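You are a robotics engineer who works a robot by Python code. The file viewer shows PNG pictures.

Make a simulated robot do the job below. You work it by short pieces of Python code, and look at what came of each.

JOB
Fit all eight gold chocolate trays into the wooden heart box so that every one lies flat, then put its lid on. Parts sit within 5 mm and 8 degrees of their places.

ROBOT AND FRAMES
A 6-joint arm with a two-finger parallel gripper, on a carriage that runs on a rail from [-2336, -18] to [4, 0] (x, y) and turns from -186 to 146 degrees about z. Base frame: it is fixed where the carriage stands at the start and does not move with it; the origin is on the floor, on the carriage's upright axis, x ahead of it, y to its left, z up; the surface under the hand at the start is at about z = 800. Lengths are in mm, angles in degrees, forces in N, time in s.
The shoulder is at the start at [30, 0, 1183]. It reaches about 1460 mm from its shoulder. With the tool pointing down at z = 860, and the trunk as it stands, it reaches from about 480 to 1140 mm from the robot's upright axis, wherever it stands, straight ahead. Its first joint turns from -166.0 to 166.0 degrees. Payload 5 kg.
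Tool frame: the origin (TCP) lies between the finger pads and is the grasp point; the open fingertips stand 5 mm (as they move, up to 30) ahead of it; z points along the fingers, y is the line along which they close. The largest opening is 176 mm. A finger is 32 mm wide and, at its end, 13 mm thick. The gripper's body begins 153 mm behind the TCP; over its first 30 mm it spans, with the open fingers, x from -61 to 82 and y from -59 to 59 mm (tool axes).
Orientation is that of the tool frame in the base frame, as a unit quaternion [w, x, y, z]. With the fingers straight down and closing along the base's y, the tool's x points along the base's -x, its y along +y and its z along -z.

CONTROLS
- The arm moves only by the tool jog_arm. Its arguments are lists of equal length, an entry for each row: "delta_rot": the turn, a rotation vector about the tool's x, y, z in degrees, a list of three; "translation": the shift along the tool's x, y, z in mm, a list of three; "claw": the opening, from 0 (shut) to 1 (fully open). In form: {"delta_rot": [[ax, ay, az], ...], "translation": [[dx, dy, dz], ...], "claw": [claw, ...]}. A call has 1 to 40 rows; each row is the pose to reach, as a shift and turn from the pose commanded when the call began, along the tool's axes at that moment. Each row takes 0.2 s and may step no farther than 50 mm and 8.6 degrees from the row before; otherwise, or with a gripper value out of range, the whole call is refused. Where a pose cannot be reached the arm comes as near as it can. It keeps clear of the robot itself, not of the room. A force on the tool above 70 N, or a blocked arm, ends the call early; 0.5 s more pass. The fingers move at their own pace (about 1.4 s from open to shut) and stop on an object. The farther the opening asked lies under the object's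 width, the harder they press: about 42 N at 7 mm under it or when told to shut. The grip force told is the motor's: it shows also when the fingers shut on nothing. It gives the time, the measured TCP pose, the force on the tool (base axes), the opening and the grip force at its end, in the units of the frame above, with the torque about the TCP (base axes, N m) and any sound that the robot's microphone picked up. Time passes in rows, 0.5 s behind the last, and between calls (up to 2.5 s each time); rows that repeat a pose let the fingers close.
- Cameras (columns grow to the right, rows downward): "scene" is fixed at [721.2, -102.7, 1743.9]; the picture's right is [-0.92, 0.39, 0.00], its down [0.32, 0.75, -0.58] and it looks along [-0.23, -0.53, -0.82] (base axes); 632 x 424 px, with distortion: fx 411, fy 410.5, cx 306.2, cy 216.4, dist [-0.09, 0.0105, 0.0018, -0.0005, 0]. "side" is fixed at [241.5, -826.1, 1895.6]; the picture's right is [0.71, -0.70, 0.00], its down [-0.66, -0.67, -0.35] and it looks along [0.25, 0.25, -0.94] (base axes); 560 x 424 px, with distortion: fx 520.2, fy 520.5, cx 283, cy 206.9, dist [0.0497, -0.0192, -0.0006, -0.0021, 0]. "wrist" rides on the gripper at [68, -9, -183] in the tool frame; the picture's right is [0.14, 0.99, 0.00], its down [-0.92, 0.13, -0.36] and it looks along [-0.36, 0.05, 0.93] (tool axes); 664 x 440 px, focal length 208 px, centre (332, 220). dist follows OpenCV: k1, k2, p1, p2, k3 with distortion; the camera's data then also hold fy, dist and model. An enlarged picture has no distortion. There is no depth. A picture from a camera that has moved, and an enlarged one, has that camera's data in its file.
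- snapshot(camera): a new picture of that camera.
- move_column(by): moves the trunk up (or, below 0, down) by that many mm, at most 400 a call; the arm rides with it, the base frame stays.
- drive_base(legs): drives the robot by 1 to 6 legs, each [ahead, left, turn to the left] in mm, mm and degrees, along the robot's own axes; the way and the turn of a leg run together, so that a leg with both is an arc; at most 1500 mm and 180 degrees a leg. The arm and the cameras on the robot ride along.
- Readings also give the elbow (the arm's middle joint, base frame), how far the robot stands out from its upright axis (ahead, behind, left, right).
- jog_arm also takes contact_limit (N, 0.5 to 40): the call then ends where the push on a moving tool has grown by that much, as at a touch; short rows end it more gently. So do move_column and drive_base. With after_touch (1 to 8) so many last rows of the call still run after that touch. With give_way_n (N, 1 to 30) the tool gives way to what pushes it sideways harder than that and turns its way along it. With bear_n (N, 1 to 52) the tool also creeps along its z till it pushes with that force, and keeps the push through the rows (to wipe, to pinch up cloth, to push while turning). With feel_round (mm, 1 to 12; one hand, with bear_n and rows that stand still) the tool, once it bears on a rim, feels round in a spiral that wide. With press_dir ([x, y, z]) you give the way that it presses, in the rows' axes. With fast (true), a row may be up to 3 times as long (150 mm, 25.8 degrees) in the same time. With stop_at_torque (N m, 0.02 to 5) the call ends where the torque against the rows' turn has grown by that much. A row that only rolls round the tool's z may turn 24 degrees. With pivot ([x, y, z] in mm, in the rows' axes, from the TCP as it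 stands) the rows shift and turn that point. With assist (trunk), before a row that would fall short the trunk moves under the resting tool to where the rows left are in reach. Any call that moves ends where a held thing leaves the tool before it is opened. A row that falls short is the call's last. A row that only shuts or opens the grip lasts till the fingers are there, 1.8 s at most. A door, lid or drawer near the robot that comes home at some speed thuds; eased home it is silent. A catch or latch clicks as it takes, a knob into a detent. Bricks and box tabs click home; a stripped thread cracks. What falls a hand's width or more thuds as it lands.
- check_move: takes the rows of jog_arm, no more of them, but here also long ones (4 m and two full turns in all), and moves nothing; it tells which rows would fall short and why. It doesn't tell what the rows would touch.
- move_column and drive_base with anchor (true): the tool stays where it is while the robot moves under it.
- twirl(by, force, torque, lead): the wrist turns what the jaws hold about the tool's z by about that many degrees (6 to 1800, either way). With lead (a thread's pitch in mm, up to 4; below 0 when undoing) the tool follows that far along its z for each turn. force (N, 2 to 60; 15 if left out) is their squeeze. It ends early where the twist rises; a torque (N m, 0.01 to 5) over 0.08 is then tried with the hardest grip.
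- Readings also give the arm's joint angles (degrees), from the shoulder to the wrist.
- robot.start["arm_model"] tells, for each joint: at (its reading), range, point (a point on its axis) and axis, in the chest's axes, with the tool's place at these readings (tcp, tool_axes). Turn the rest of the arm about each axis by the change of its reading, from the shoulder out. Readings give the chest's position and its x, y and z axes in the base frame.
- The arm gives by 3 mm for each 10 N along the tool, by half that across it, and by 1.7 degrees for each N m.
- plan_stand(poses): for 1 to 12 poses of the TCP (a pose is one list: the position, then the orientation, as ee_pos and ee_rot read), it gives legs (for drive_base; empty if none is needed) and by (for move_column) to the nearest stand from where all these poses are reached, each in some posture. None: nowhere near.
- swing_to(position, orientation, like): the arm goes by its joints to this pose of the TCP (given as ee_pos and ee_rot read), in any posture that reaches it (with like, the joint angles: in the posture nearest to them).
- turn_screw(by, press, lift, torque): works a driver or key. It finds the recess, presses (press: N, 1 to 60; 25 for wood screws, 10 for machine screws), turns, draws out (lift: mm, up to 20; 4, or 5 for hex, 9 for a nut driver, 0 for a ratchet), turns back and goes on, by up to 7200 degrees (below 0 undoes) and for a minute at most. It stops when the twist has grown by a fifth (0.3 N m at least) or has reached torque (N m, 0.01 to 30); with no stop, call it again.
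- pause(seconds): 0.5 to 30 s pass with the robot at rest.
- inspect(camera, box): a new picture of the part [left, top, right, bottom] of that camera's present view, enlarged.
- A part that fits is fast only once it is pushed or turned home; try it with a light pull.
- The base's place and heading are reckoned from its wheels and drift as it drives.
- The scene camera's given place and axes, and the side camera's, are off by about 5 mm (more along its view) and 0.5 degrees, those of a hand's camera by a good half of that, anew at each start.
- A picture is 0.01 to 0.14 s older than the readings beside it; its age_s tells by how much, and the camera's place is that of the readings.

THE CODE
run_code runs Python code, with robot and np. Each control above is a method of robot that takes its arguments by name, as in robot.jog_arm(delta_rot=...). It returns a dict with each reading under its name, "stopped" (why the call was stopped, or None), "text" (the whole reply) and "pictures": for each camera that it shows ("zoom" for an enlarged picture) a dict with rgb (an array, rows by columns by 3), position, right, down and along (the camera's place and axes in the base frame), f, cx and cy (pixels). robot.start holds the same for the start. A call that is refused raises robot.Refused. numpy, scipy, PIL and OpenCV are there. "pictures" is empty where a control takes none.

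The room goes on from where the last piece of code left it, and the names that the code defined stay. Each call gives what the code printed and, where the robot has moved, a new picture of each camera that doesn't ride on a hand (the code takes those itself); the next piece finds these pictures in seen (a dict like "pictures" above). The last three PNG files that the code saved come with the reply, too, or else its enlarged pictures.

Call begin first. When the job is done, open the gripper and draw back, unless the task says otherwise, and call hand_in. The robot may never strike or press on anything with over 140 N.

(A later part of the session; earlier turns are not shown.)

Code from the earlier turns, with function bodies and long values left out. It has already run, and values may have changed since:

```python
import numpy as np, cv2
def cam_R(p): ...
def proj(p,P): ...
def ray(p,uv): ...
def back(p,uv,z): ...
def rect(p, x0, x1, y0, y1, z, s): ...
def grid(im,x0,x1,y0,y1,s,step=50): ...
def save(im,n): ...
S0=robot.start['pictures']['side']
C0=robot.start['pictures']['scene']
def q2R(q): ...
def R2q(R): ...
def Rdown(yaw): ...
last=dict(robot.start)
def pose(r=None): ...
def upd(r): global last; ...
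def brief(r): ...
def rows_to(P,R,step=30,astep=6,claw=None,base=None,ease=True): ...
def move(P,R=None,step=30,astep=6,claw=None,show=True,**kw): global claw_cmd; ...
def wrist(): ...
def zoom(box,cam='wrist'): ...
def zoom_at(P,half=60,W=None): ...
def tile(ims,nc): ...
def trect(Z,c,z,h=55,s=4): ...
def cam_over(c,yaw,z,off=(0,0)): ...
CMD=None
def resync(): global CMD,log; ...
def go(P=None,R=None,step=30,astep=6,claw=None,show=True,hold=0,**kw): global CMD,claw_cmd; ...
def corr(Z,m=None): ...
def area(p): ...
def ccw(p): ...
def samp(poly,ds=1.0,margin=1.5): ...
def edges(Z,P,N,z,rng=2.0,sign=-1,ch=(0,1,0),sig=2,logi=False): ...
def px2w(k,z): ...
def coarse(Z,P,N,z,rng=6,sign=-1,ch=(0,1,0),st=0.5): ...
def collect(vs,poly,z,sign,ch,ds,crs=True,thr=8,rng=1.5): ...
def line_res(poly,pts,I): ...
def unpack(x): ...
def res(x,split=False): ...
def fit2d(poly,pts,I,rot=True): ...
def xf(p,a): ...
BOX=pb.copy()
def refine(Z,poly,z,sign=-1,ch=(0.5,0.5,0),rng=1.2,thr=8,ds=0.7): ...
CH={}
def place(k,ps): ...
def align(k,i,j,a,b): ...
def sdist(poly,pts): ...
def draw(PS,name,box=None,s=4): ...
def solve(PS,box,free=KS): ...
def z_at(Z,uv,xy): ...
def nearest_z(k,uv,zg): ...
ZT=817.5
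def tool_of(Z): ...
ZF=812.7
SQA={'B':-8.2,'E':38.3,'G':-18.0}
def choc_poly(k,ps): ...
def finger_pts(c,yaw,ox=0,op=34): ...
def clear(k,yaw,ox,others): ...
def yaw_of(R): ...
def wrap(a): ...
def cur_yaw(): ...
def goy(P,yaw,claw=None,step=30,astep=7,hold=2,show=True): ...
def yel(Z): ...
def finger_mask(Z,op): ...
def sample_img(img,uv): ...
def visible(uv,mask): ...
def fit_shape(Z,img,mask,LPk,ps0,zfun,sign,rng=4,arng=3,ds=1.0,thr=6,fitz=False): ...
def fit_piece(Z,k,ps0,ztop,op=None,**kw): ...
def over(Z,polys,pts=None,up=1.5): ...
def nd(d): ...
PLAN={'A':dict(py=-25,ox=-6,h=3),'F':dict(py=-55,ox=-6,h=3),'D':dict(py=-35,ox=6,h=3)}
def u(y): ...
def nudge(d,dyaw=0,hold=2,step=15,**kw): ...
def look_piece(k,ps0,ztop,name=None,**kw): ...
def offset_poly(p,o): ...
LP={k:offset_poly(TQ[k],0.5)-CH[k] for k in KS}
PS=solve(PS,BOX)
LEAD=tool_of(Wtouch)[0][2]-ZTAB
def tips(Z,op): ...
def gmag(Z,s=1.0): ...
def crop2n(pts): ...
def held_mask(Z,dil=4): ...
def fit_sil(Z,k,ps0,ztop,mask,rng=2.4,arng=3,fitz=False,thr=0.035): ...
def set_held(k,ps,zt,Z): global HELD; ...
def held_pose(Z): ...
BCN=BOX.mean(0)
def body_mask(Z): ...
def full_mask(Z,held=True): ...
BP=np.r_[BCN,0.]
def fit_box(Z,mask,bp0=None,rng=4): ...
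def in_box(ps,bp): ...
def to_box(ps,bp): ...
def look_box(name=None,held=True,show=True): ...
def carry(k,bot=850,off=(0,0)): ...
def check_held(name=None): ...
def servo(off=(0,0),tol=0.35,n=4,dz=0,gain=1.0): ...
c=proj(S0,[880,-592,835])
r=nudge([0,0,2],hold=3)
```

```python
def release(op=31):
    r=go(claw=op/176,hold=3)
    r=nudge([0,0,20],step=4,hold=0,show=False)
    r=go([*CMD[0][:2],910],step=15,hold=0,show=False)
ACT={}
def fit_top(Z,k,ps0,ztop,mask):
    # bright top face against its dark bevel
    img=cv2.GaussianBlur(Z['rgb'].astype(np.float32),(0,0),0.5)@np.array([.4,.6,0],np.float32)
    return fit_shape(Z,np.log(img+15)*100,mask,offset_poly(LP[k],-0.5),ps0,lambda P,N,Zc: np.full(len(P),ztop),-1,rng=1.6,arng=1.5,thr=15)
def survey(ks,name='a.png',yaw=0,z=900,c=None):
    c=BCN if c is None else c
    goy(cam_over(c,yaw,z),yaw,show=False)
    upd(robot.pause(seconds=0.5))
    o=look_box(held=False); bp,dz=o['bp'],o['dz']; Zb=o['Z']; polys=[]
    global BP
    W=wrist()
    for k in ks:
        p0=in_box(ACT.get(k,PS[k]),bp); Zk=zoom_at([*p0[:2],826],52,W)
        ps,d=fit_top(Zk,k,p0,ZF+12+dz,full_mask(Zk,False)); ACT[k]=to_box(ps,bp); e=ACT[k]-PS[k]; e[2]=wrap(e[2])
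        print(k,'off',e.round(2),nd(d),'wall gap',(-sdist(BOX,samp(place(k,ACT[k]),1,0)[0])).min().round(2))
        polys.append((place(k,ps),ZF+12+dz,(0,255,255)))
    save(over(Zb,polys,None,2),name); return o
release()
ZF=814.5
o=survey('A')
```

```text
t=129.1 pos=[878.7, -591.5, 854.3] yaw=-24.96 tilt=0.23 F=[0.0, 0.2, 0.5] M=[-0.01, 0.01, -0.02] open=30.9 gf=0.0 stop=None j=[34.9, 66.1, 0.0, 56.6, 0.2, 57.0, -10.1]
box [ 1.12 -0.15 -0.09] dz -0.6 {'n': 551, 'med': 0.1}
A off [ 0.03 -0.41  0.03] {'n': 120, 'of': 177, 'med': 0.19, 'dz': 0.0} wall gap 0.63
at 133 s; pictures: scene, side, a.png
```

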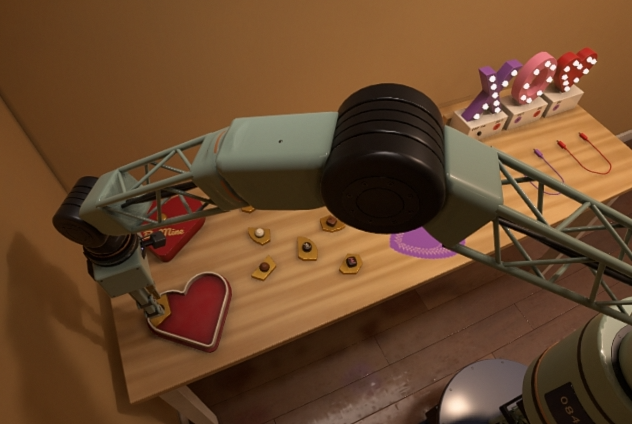

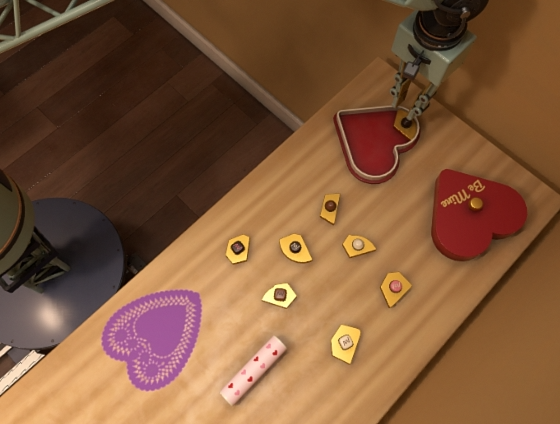

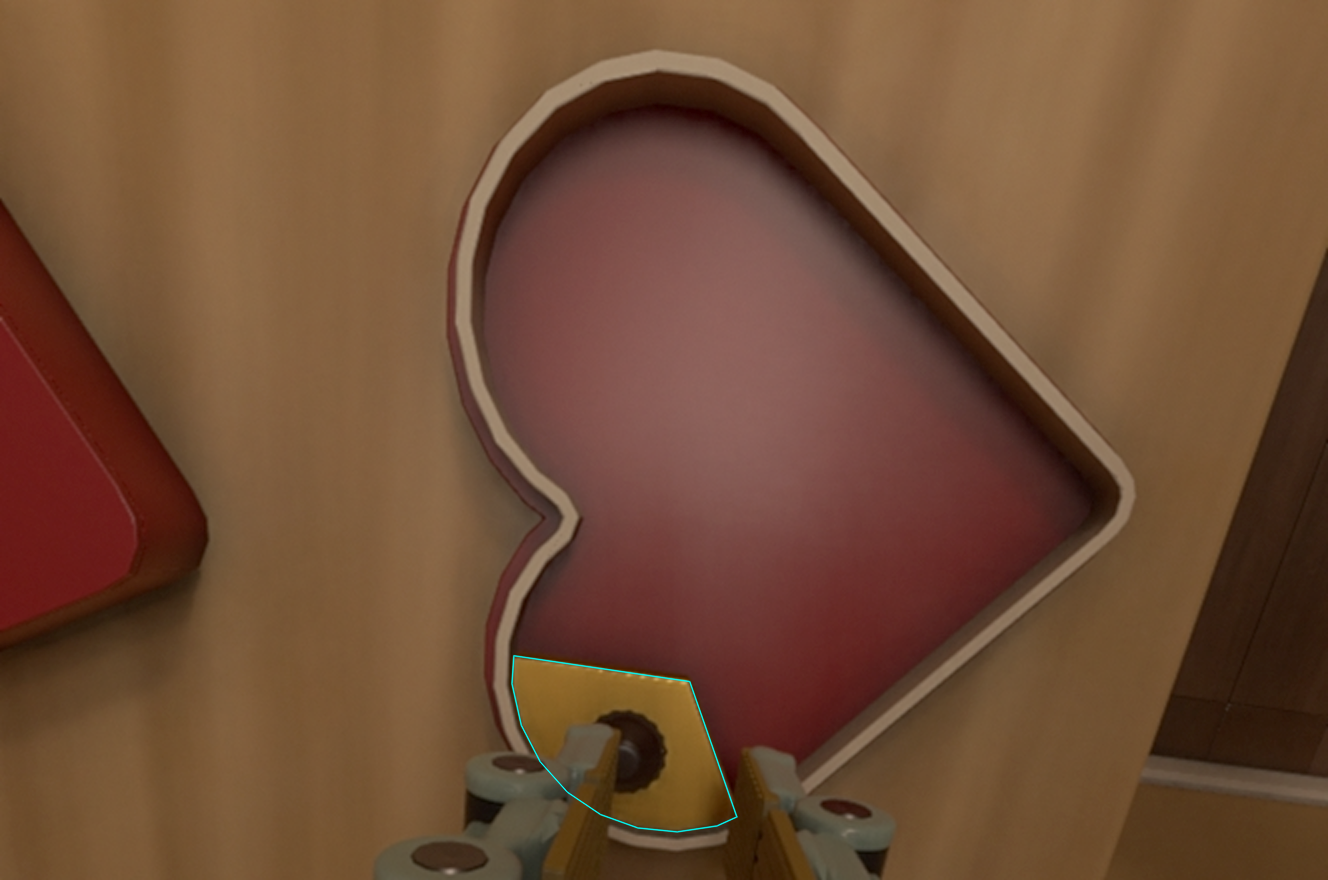

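```python
PLAN.update({'G':dict(py=10,ox=0,h=5.5),'H':dict(py=45,ox=0,h=5),'E':dict(py=10.7,ox=0,h=5.5),'C':dict(py=0,ox=2,h=5.5),'B':dict(py=9.8,ox=1.5,h=5.5)})
def pick_yaw(k):
    y=PLAN[k]['py']-PS[k][2]
    if k in SQA: y=SQA[k]+90*round((y-SQA[k])/90)
    az=-np.degrees(np.arctan2(CH[k][1],CH[k][0]-30))
    return wrap(y+az)-az
def approach(k):
    pk=PLAN[k]; yaw=pick_yaw(k); xy=CH[k]+pk['ox']*u(yaw)
    go([*CMD[0][:2],910],show=False)
    goy([*xy,905],yaw,claw=46/176,show=False,hold=0)
    go([*xy,868],hold=2,step=15,show=False)
    ps,p,R,Z=look_piece(k,[*CH[k],0],ZT)
    assert np.linalg.norm(ps[:2]-CH[k])<4
    tg=np.r_[ps[:2]+pk['ox']*u(yaw),ZT+pk['h']+LEAD]; d=tg-p
    nudge([*d[:2],0],wrap(yaw-yaw_of(R)),show=False)
    r=nudge([0,0,d[2]],step=3.5,hold=0,contact_limit=5,show=False); assert not r['stopped']
    upd(robot.pause(seconds=0.5))
    ps,p,R,Z=look_piece(k,[*CH[k],0],ZT,'a.png')
    e=R.inv().apply(np.r_[ps[:2],ZT]-p); print('choc in tool',e.round(2),'tips over tray',(p[2]-LEAD-ZT).round(1))
    return ps,p,R,e
def grab(k,ps,p,R,e):
    ey=e[1]-0.5
    if abs(ey)>0.9: nudge(R.apply([0,ey,0]),show=False); 
    go(claw=30/176,hold=0,show=False)
    r=go(claw=18/176,hold=3)
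    r=nudge([0,0,40],step=6,hold=2)
    W=wrist(); p2,R2=tool_of(W); q=p2+R2.apply([e[0],0.5,e[2]])
    Z=zoom_at([q[0],q[1],q[2]-4],50,W)
    ps2,d=fit_sil(Z,k,[q[0],q[1],wrap(yaw_of(R2)-yaw_of(R))],q[2],held_mask(Z)); print(ps2.round(2),nd(d))
    ps3,d3=fit_sil(Z,k,ps2,q[2],held_mask(Z),rng=0,fitz=True); print(ps3.round(2),nd(d3))
    save(over(Z,[(place(k,ps2),q[2]-.5,(0,255,255)),(place(k,ps2),q[2]-11.5,(0,120,255))],d['uv'],1.5),'b.png')
    w=0.5 if abs(d3['dz'])<2.5 else 0
    set_held(k,ps2*(1-w)+ps3*w,q[2]+w*d3['dz'],Z)
a=approach('F'); grab('F',*a)
```

```text
F seen [ 5.8883e+02 -7.1039e+02  1.0000e-02] {'n': 94, 'of': 170, 'med': 0.09, 'dz': 0.0} tool [ 581.2 -711.4  869.6] 20.8
F seen [ 587.03 -712.34   -0.72] {'n': 91, 'of': 170, 'med': 0.21, 'dz': 0.0} tool [ 583.  -714.4  842.2] 20.75
choc in tool [-4.42  0.4  24.76] tips over tray 0.7
t=143.1 pos=[582.2, -713.2, 844.5] yaw=20.62 tilt=0.26 F=[0.2, 0.6, -0.8] M=[0.02, 0.0, 0.02] open=23.1 gf=23.9 stop=None j=[52.3, 56.2, 0.0, 83.6, 0.3, 40.3, -73.3]
t=145.0 pos=[582.7, -715.9, 882.7] yaw=20.62 tilt=0.32 F=[1.1, 0.3, -1.2] M=[-0.02, 0.0, 0.0] open=23.1 gf=24.0 stop=None j=[52.4, 53.8, 0.0, 83.4, 0.3, 42.9, -73.4]
[ 587.6  -714.26   -1.67] {'n': 82, 'of': 248, 'med': 0.13, 'dz': 0.0}
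[ 5.8799e+02 -7.1371e+02 -5.9000e-01] {'n': 83, 'of': 248, 'med': 0.05, 'dz': -1.8}
held F [-4.84 -0.4  25.66] -21.73
at 145 s; pictures: scene, side, a.png, b.png
```

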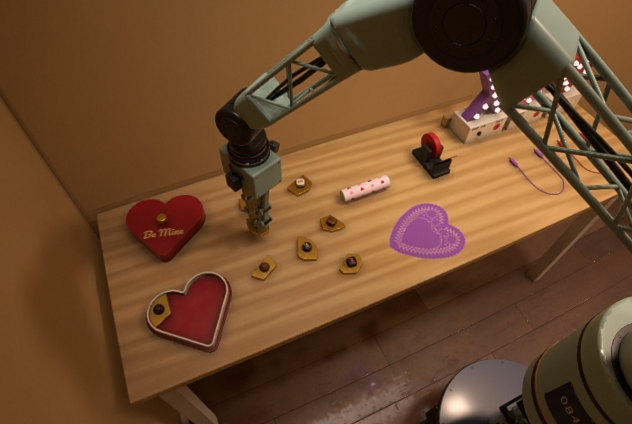

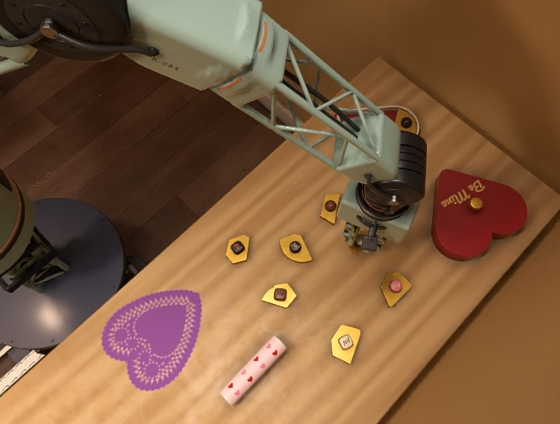

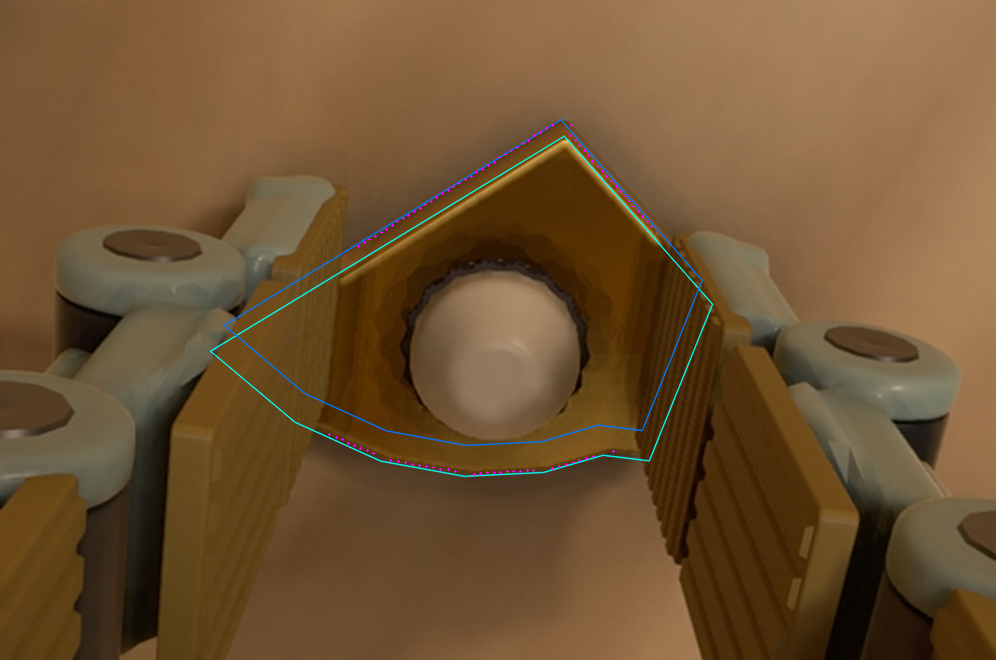

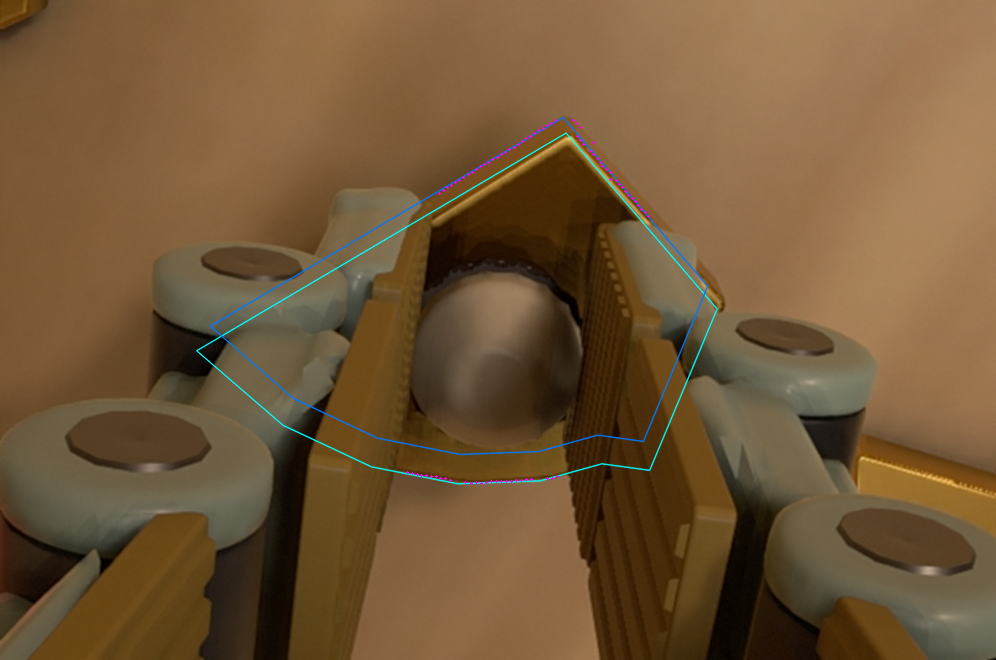

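```python
from scipy.optimize import minimize
def fit_held(Z,k,ps0,zt0,mask,sig=(1.0,1.0,0.7,1.5)):
    Zc=corr(Z); P0,N0,I=samp(LP[k],0.8,1.2)
    L=np.log(cv2.GaussianBlur(Z['rgb'].astype(np.float32),(0,0),0.8)+20)
    P=xf(P0,ps0[2])+ps0[:2]; N=xf(N0,ps0[2]); facing=((Zc['position'][:2]-P)*N).sum(1)
    near=facing>0; n2=facing>12
    PP=np.vstack([P0,(P0-0.5*N0)[n2]]); NN=np.vstack([N0,N0[n2]]); ZZ=np.r_[np.where(near,-11.5,-0.5),np.zeros(n2.sum())]; WW=np.r_[np.ones(len(P0)),0.6*np.ones(n2.sum())]
    big=cv2.dilate(mask,np.ones((5,5),np.uint8))
    v=visible(proj(Zc,np.c_[xf(PP,ps0[2])+ps0[:2],ZZ+zt0]),big); PP,NN,ZZ,WW=PP[v],NN[v],ZZ[v],WW[v]
    def sc(x):
        P=xf(PP,x[2])+x[:2]; N=xf(NN,x[2])
        ua=proj(Zc,np.c_[P-N*.2,ZZ+x[3]]); ub=proj(Zc,np.c_[P+N*.2,ZZ+x[3]])
        g=np.sqrt(sum((sample_img(L[...,c],ua)-sample_img(L[...,c],ub))**2 for c in range(3)))
        return -(WW*np.sqrt(g/(g+0.25))).sum()/WW.sum()+0.004*(((x-np.r_[ps0,zt0])/sig)**2).sum()
    rng=np.random.default_rng(0); X=np.r_[ps0,zt0]+rng.normal(size=(1500,4))*sig; S=np.array([sc(x) for x in X]); res=[]
    for x in X[np.argsort(S)[:8]]:
        s=minimize(sc,x,method='Nelder-Mead',options=dict(initial_simplex=x+np.vstack([np.zeros(4),np.diag([.2,.2,.3,.5])]),xatol=.01,fatol=1e-5)); res.append((s.fun,s.x))
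    res.sort(key=lambda a:a[0])
    for f_,x in res[:8:3]: print('   ',round(f_,3),(x-np.r_[ps0,zt0]).round(2))
    return res[0][1][:3],res[0][1][3]
def measure_held(k,t0,a0,name='b.png'):
    W=wrist(); p2,R2=tool_of(W); q=p2+R2.apply(t0)
    Z=zoom_at([q[0],q[1],q[2]-4],50,W); p2,R2=tool_of(Z); q=p2+R2.apply(t0)
    ps2,zt=fit_held(Z,k,np.r_[q[:2],wrap(yaw_of(R2)+a0)],q[2],held_mask(Z))
    save(over(Z,[(place(k,ps2),zt-.5,(0,255,255)),(place(k,ps2),zt-11.5,(0,120,255))],None,2),name)
    set_held(k,ps2,zt,Z)
def grab(k,ps,p,R,e):
    ey=e[1]-0.5
    if abs(ey)>0.9: nudge(R.apply([0,ey,0]),show=False); 
    go(claw=30/176,hold=0,show=False)
    r=go(claw=18/176,hold=3)
    r=nudge([0,0,40],step=6,hold=2)
    measure_held(k,[e[0],0.5,(e[2]+LEAD+PLAN[k]['h'])/2],-yaw_of(R))
measure_held('F',[-4.7,0.5,26],-20.75)
```

```text
-0.768 [ 0.57 -0.41 -0.23 -0.51]
    -0.768 [ 0.57 -0.41 -0.25 -0.5 ]
    -0.768 [ 0.57 -0.41 -0.25 -0.51]
held F [-5.09 -0.09 26.51] -20.98
at 145 s; pictures: b.png
```

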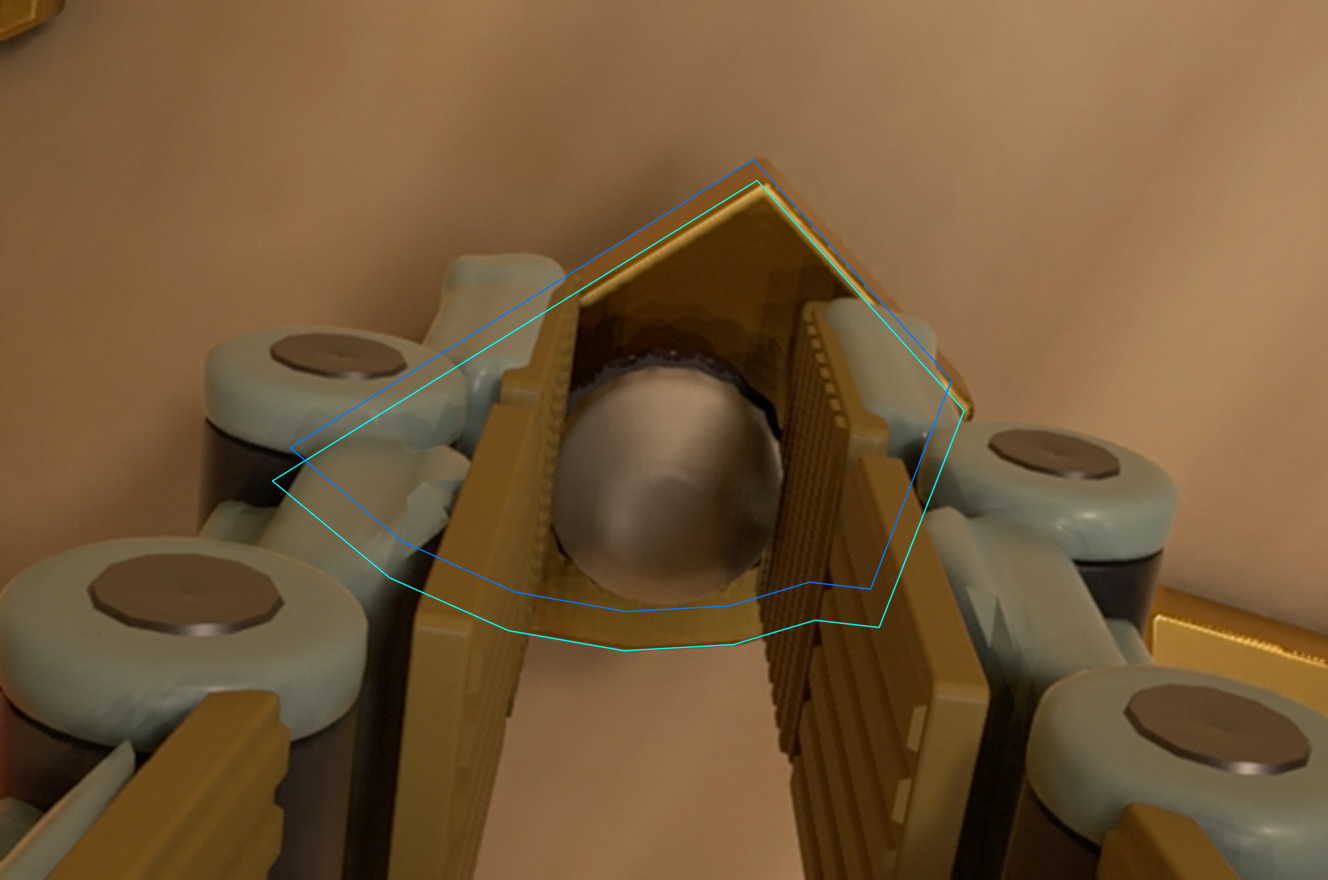

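```python
HELD['t']=np.array([-5.1,0.7,26.5]); HELD['a']=-20.8
carry('F',843,(2,12))
def measure_held2(name='b.png',fitz=True):
    k=HELD['k']; W=wrist(); ps,zt=held_pose(W); Zh=zoom_at([ps[0],ps[1],zt-4],48,W); ps,zt=held_pose(Zh)
    p2,d=fit_sil(Zh,k,ps,zt,held_mask(Zh),rng=0); print('fixed z',(p2-ps).round(2),nd(d))
    p3,d3=fit_sil(Zh,k,p2,zt,held_mask(Zh),rng=0,fitz=True); print('free z',(p3-ps).round(2),nd(d3))
    p4,z4=fit_held(Zh,k,ps,zt,held_mask(Zh))
    save(over(Zh,[(place(k,p3),zt+d3['dz']-.5,(0,255,255)),(place(k,p3),zt+d3['dz']-11.5,(0,120,255))],d3['uv'],2),name)
    return (p2,zt,Zh),(p3,zt+d3['dz'],Zh),(p4,z4,Zh)
cand=measure_held2()
save(cv2.resize(np.clip(255*(cand[0][2]['rgb']/255.)**0.6,0,255).astype(np.uint8)[40:380,130:560],None,fx=2.6,fy=2.6,interpolation=cv2.INTER_CUBIC),'c.png')
```

```text
t=149.2 pos=[782.7, -599.5, 881.5] yaw=-54.77 tilt=0.36 F=[-0.7, -0.2, -0.6] M=[0.0, 0.01, -0.01] open=23.1 gf=24.4 stop=None j=[38.6, 58.3, 0.0, 72.2, 0.4, 49.5, 16.0]
fixed z [-0.36  0.78  0.02] {'n': 90, 'of': 248, 'med': 0.05, 'dz': 0.0}
free z [-1.19  1.3  -0.12] {'n': 90, 'of': 248, 'med': 0.04, 'dz': 4.9}
    -0.755 [-0.48  0.81  0.17  0.87]
    -0.755 [-0.48  0.81  0.17  0.87]
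    -0.755 [-0.49  0.81  0.16  0.88]
at 149 s; pictures: scene, side, b.png, c.png
```

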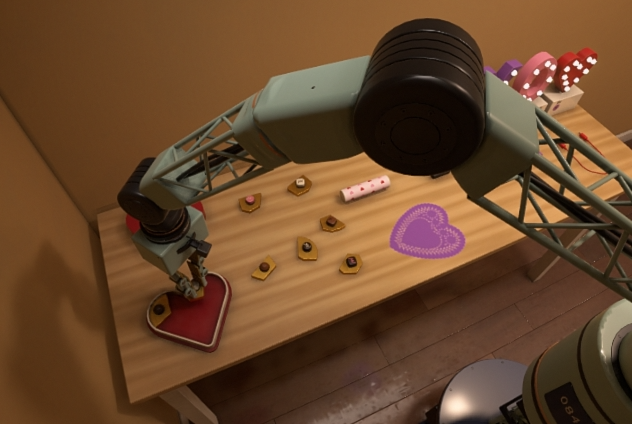

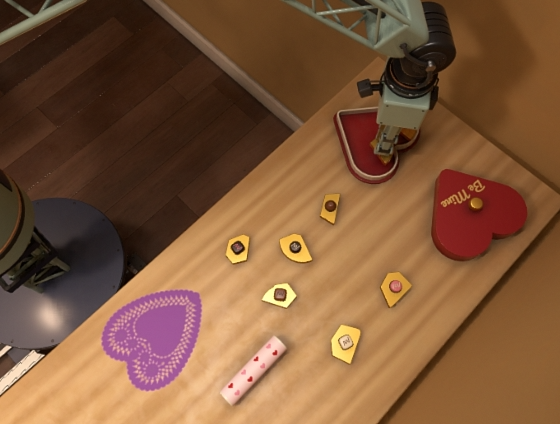

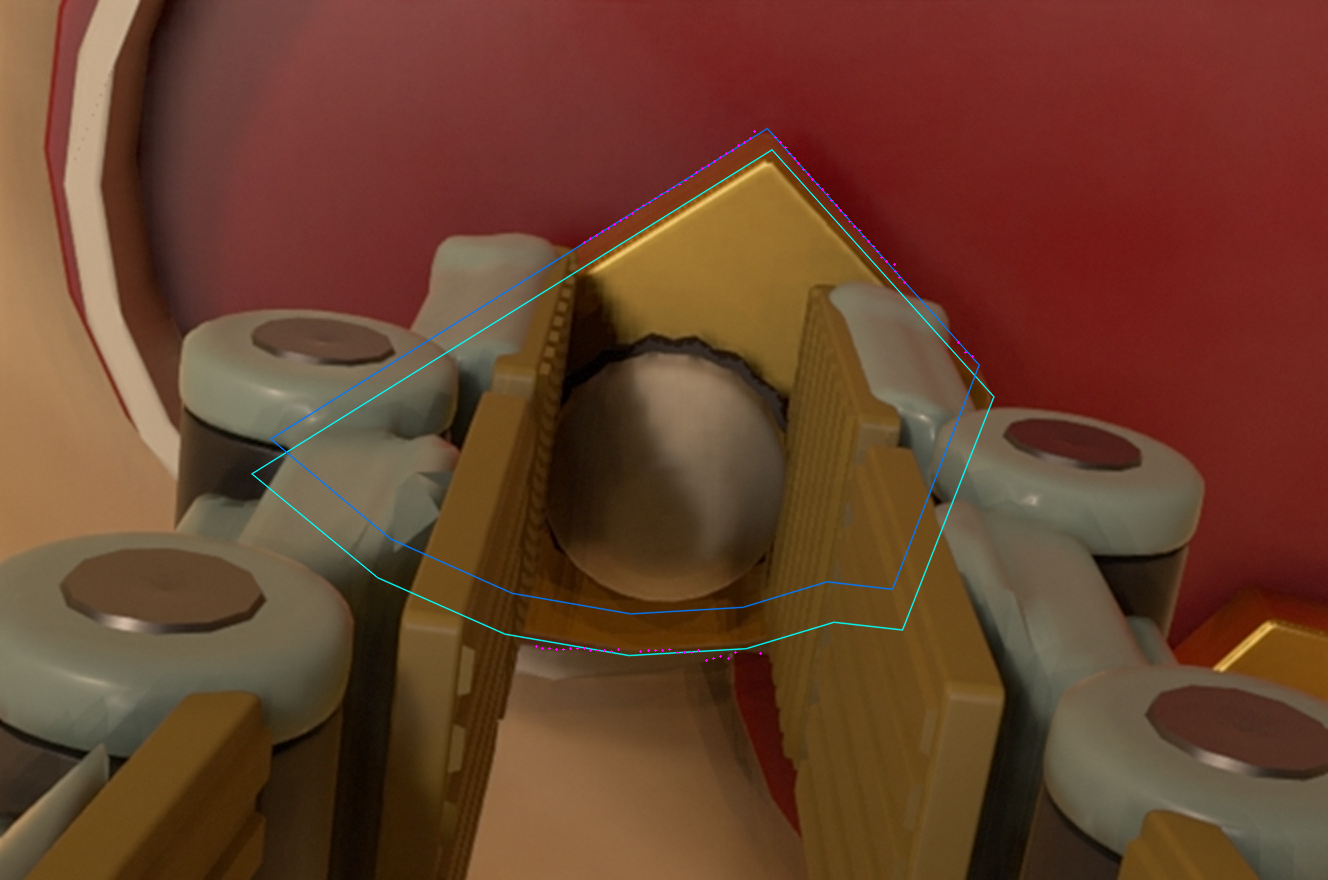

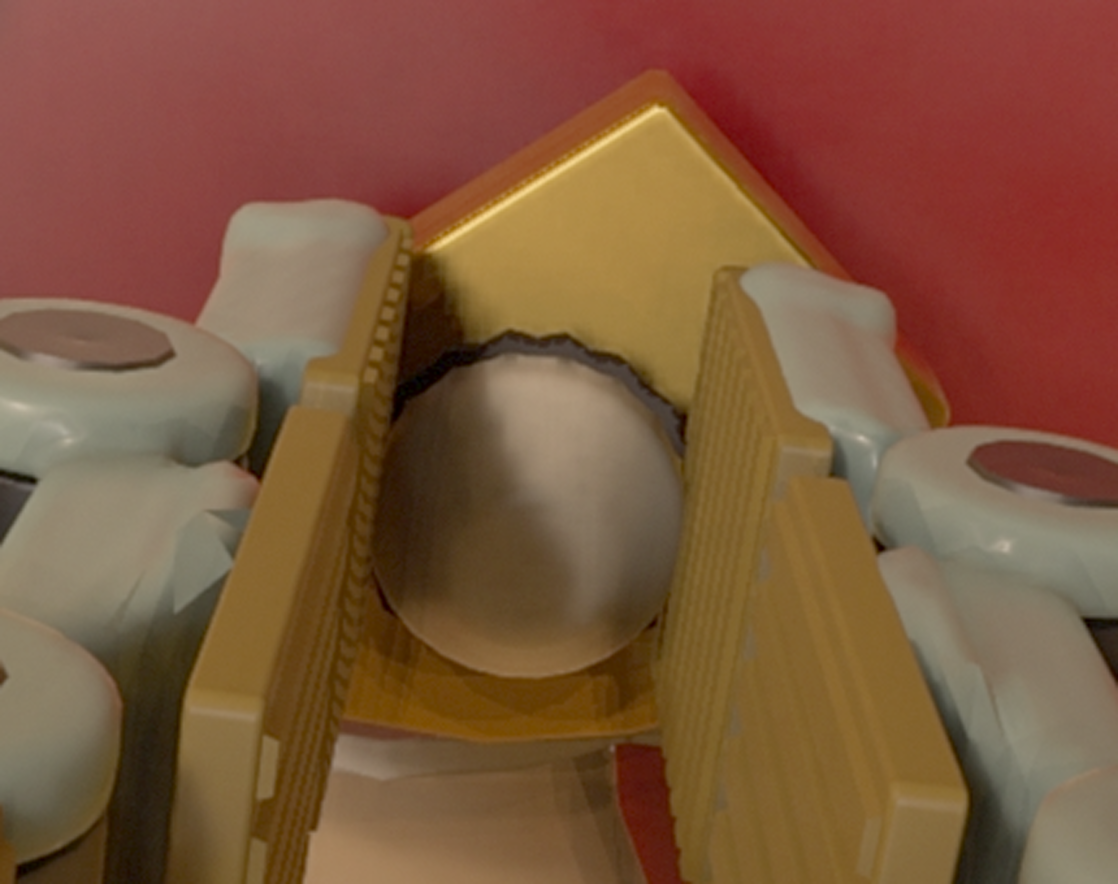

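```python
set_held('F',*cand[0])
def lower(off,mid=818):
    o=look_box()
    e=o['err']+np.r_[off,0]; nudge([*e[:2],834-o['bot']],e[2],show=False,step=6)
    o=servo(off,tol=0.5)
    r=nudge([0,0,mid-o['bot']],step=2.5,hold=0,contact_limit=3.5)
    upd(robot.pause(seconds=0.5))
    return r
def setdown(off=(0,0),tol=0.35):
    o=servo(off,tol=tol)
    r=nudge([0,0,-7],step=1,hold=0,contact_limit=3.5)
    r=upd(robot.pause(seconds=0.6))
    o=look_box('a.png'); Zh=check_held('b.png')
    return o
r=lower((0,3))
if not r['stopped']: o=setdown((0,-0.1))
```

```text
held F [-4.25  0.86 26.5 ] -20.78
box [ 1.07  0.75 -0.05] dz -0.2 {'n': 372, 'med': 0.1} | to go [ -0.29 -13.71  -0.18] bottom z 842.6
box [ 0.83 -0.58 -0.06] dz -0.7 {'n': 389, 'med': 0.1} | to go [ 0.02 -3.67 -0.22] bottom z 835.2
   F [0.0, 0.0, -0.6]
box [ 0.93  0.3  -0.1 ] dz -0.7 {'n': 383, 'med': 0.1} | to go [ 0.04 -3.55  0.31] bottom z 834.8
   F [-1.0, -0.3, -1.2]
box [ 1.11  1.02 -0.01] dz 0.1 {'n': 382, 'med': 0.1} | to go [ 0.5  -2.06  0.26] bottom z 834.7
   F [-0.5, 0.3, -0.1]
box [ 0.31  0.36 -0.13] dz 1.0 {'n': 382, 'med': 0.1} | to go [ 0.05 -3.28 -0.21] bottom z 833.7
t=154.9 pos=[785.0, -609.7, 857.2] yaw=-54.87 tilt=0.36 F=[-0.1, 0.3, 0.0] M=[0.0, -0.02, 0.03] open=23.1 gf=24.1 stop=None j=[39.1, 60.2, 0.0, 71.0, 0.4, 48.9, 15.5]
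box [-0.18 -0.71 -0.02] dz -0.2 {'n': 401, 'med': 0.1} | to go [ 0.06 -3.28 -0.2 ] bottom z 819.2
   F [-0.1, 0.7, -0.1]
box [ 1.89 -0.03 -0.16] dz -0.2 {'n': 404, 'med': 0.1} | to go [-0.51  0.02 -0.22] bottom z 819.5
   F [-0.5, 0.2, 0.4]
box [ 0.69  0.71 -0.02] dz 0.8 {'n': 392, 'med': 0.1} | to go [-0.45 -0.11  0.25] bottom z 819.3
   F [0.4, 0.9, -0.5]
box [0.79 0.65 0.09] dz 0.1 {'n': 395, 'med': 0.1} | to go [ 0.12  0.36 -0.11] bottom z 819.4
t=160.0 pos=[782.5, -614.9, 852.9] yaw=-54.77 tilt=0.26 F=[0.4, 0.4, 0.7] M=[-0.02, 0.05, -0.03] open=23.1 gf=23.9 stop=stopped in row 7: the force on the tool changed by as much as was asked; the commanded pose now lies on the row's line, as far along as the tool got j=[39.3, 60.7, 0.0, 70.5, 0.4, 48.9, 15.3]
box [ 0.08 -0.61  0.18] dz -0.6 {'n': 411, 'med': 0.1} | to go [0.93 0.07 0.  ] bottom z 813.9
in-hand change [0.74 0.06 2.15] {'n': 96, 'of': 248, 'med': 0.34, 'dz': 0.0}
at 161 s; pictures: scene, side, a.png, b.png
```

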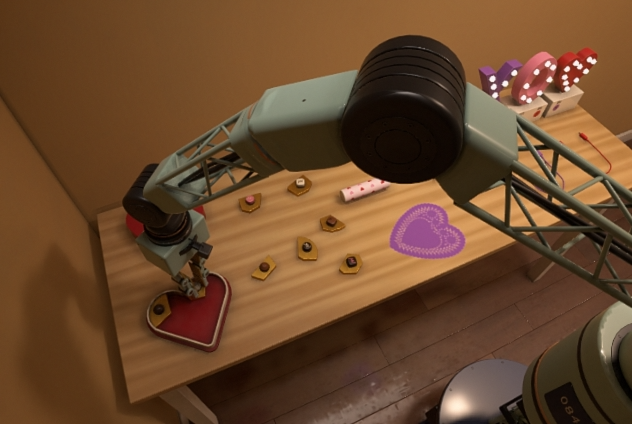

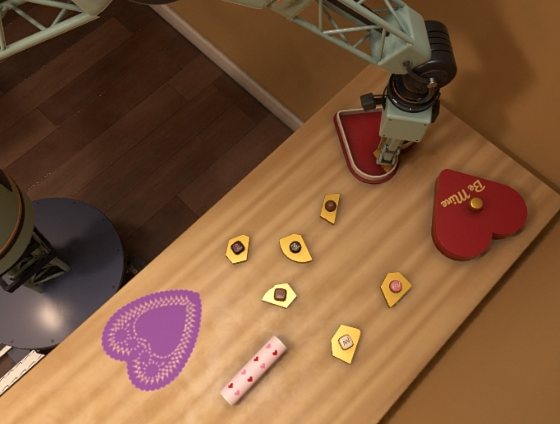

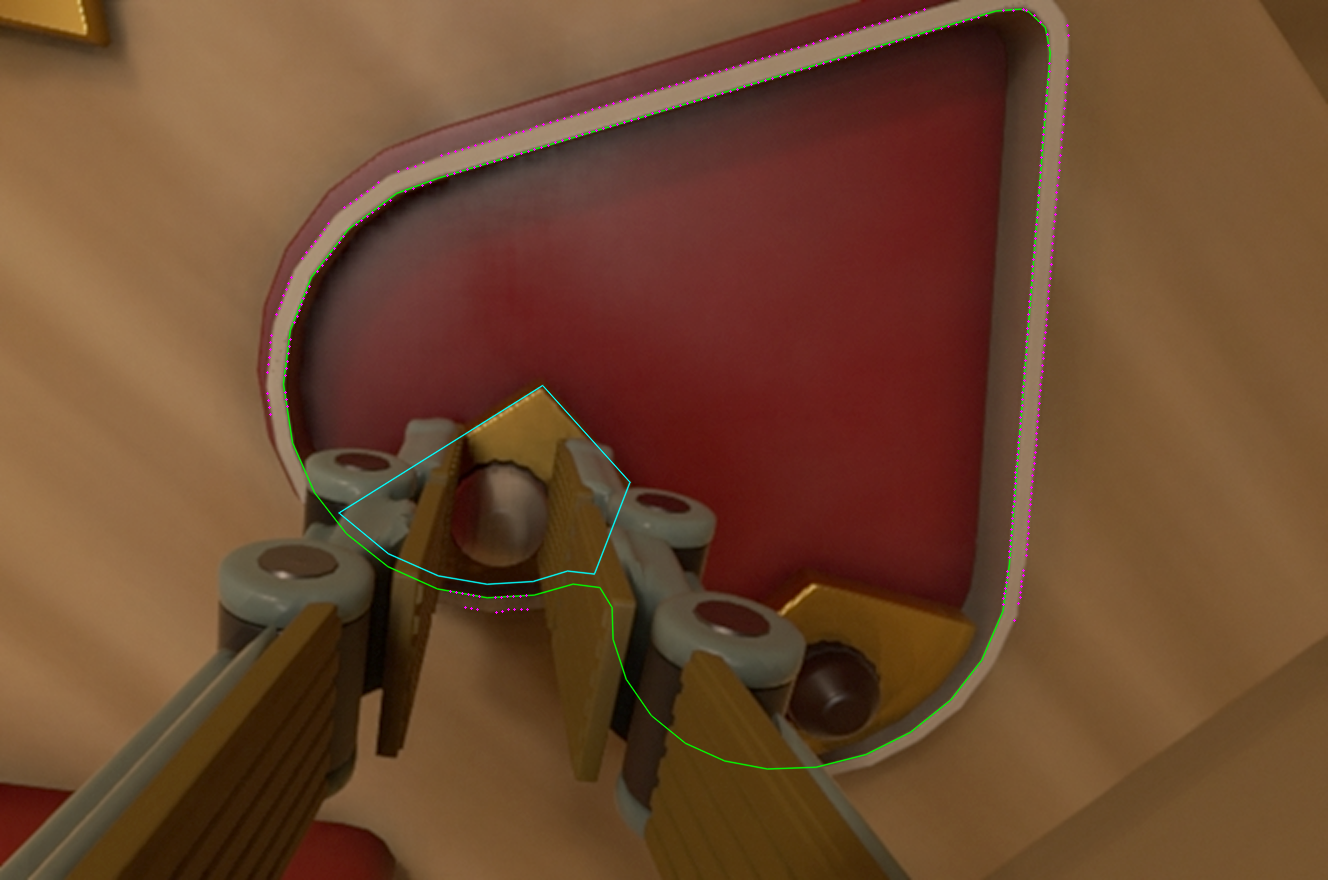

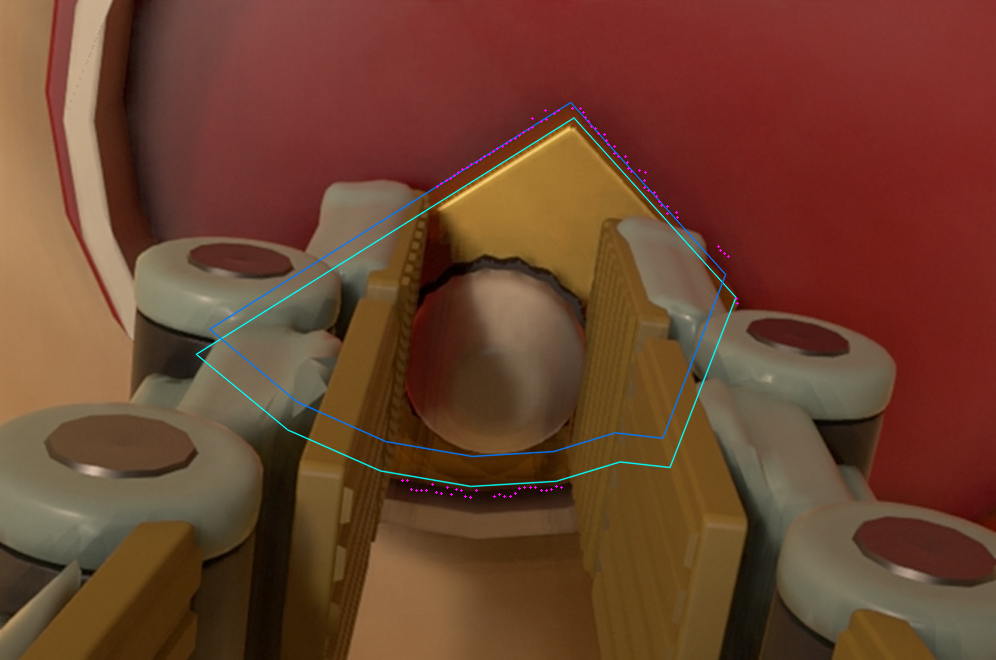

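```python
o=servo((0,-0.1),tol=0.45,n=3,gain=0.8)
print(brief(last))
release()
o=survey('AF',c=BCN+[10,-10],yaw=-80)
```

```text
box [ 0.08 -0.6   0.18] dz -0.7 {'n': 411, 'med': 0.1} | to go [ 0.93  0.09 -0.  ] bottom z 813.9
   F [0.1, 0.5, -0.7]
box [1.65 0.36 0.19] dz -0.1 {'n': 412, 'med': 0.1} | to go [ 0.19 -0.21  0.  ] bottom z 813.8
t=161.5 pos=[783.5, -613.3, 852.4] yaw=-54.77 tilt=0.36 F=[0.1, 0.5, -0.7] M=[-0.03, -0.02, 0.02] open=23.1 gf=24.1 stop=None j=[39.3, 60.7, 0.0, 70.5, 0.4, 48.9, 15.3]
t=162.7 pos=[783.5, -613.3, 852.5] yaw=-54.77 tilt=0.36 F=[0.6, -0.1, 0.5] M=[-0.03, 0.03, -0.04] open=31.0 gf=0.0 stop=None j=[39.3, 60.7, 0.0, 70.5, 0.4, 48.9, 15.3]
box [-0.45  0.01  0.26] dz 0.1 {'n': 591, 'med': 0.1}
A off [ 0.18 -0.71  0.08] {'n': 177, 'of': 177, 'med': 0.09, 'dz': 0.0} wall gap 0.3
F off [ 0.3  -0.39  0.11] {'n': 165, 'of': 165, 'med': 0.11, 'dz': 0.0} wall gap 0.07
at 169 s; pictures: scene, side, a.png
```

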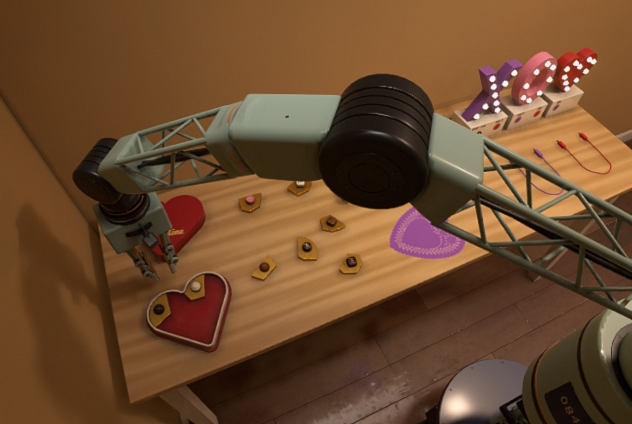

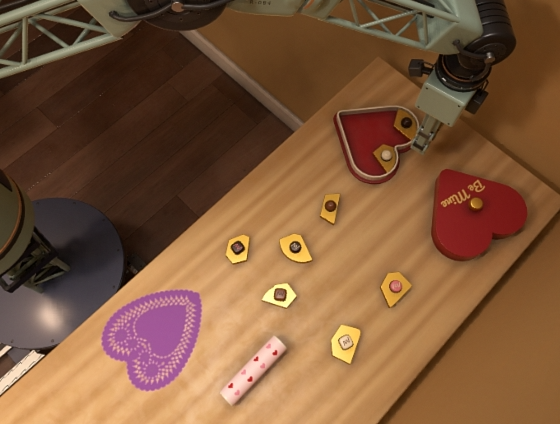

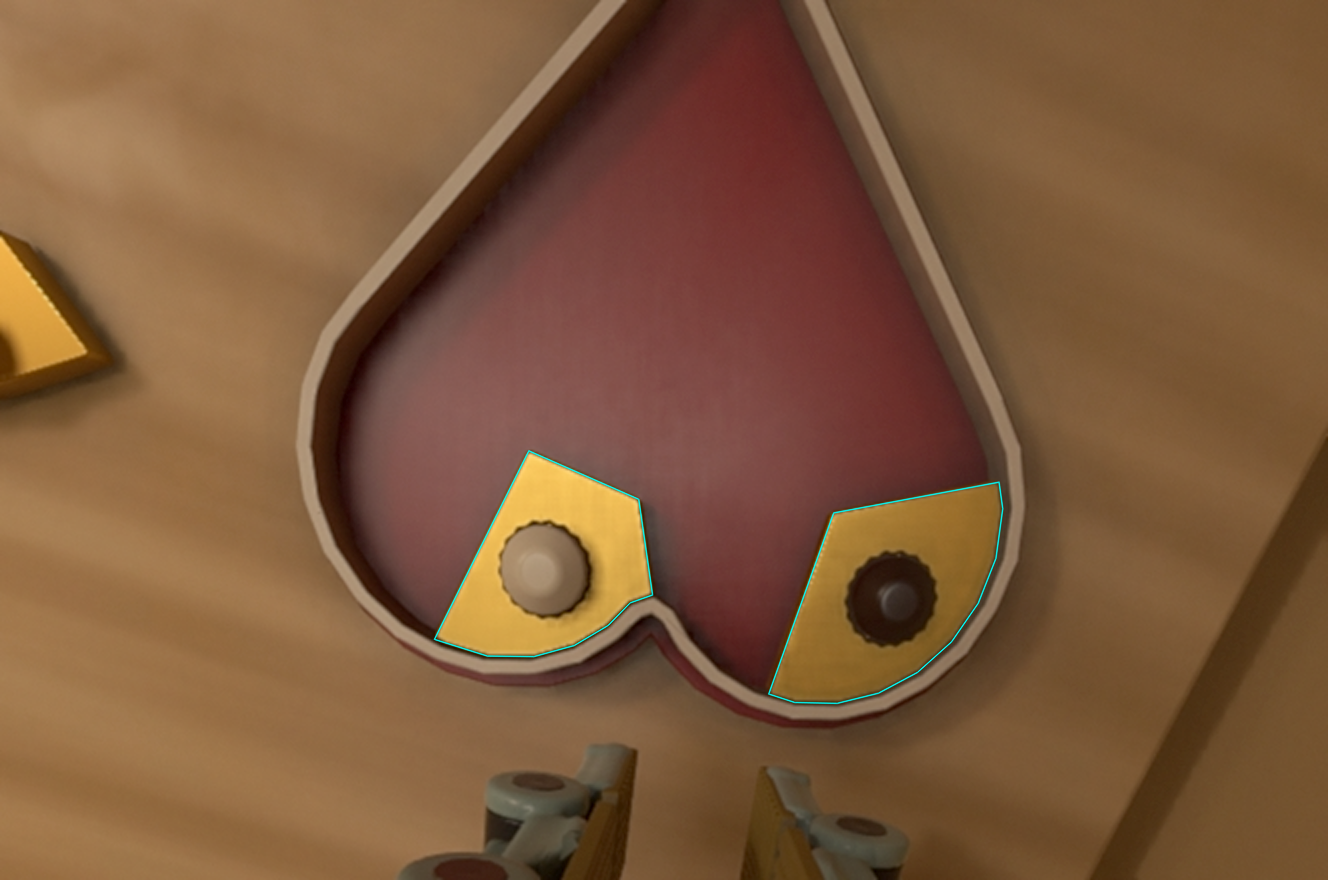

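```python
PLAN['E']['h']=6.5; PLAN['G']['h']=6.5; PLAN['C']['h']=6
def approach(k):
    pk=PLAN[k]; yaw=pick_yaw(k); xy=CH[k]+pk['ox']*u(yaw)
    go([*CMD[0][:2],910],show=False)
    goy([*xy,905],yaw,claw=46/176,show=False,hold=0)
    go([*xy,868],hold=2,step=15,show=False); z1=last['ee_pos'][2]
    ps,p,R,Z=look_piece(k,[*CH[k],0],ZT)
    assert np.linalg.norm(ps[:2]-CH[k])<4
    tg=np.r_[ps[:2]+pk['ox']*u(yaw),ZT+pk['h']+LEAD]; d=tg-p; d[2]=tg[2]-(p[2]+z1-0.5+868)/3
    nudge([*d[:2],0],wrap(yaw-yaw_of(R)),show=False)
    r=nudge([0,0,d[2]],step=3.5,hold=0,contact_limit=5,show=False); assert not r['stopped']
    upd(robot.pause(seconds=0.5))
    ps,p,R,Z=look_piece(k,[*CH[k],0],ZT,'a.png')
    e=R.inv().apply(np.r_[ps[:2],ZT]-p); print('choc in tool',e.round(2),'tips over tray',(p[2]-LEAD-ZT).round(1),round(last['ee_pos'][2]-0.5-LEAD-ZT,1))
    return ps,p,R,e
def grab(k,ps,p,R,e):
    ey=e[1]-0.6
    if abs(ey)>1.0: nudge(R.apply([0,ey,0]),show=False); 
    go(claw=30/176,hold=0,show=False)
    r=go(claw=18/176,hold=3)
    r=nudge([0,0,40],step=6,hold=2)
    measure_held(k,[e[0],0.6,(e[2]+LEAD+PLAN[k]['h'])/2],-yaw_of(R))
a=approach('E'); grab('E',*a)
```

```text
E seen [ 3.9256e+02 -6.6903e+02 -5.0000e-02] {'n': 104, 'of': 174, 'med': 0.05, 'dz': 0.0} tool [ 393.2 -665.4  867.1] -141.95
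E seen [ 3.9253e+02 -6.6844e+02 -9.0000e-02] {'n': 96, 'of': 174, 'med': 0.1, 'dz': 0.0} tool [ 393.1 -668.8  848. ] -141.91
choc in tool [-0.17 -0.69 30.49] tips over tray 6.5 6.5
t=179.6 pos=[390.4, -669.9, 849.0] yaw=-141.57 tilt=0.16 F=[0.2, 0.8, 0.6] M=[0.01, -0.04, 0.0] open=23.2 gf=24.0 stop=None j=[61.6, 48.0, 0.0, 105.9, -0.2, 25.9, 80.2]
t=181.6 pos=[391.1, -669.8, 888.0] yaw=-141.57 tilt=0.16 F=[0.1, 0.5, -0.5] M=[0.04, 0.02, 0.0] open=23.2 gf=24.1 stop=None j=[61.7, 45.0, 0.0, 105.8, -0.2, 29.2, 80.2]
    -0.758 [ 0.14  0.55 -0.17 -0.18]
    -0.758 [ 0.14  0.56 -0.17 -0.17]
    -0.758 [ 0.14  0.55 -0.17 -0.17]
held E [ 0.29  0.25 30.68] 141.74
at 182 s; pictures: scene, side, a.png, b.png
```

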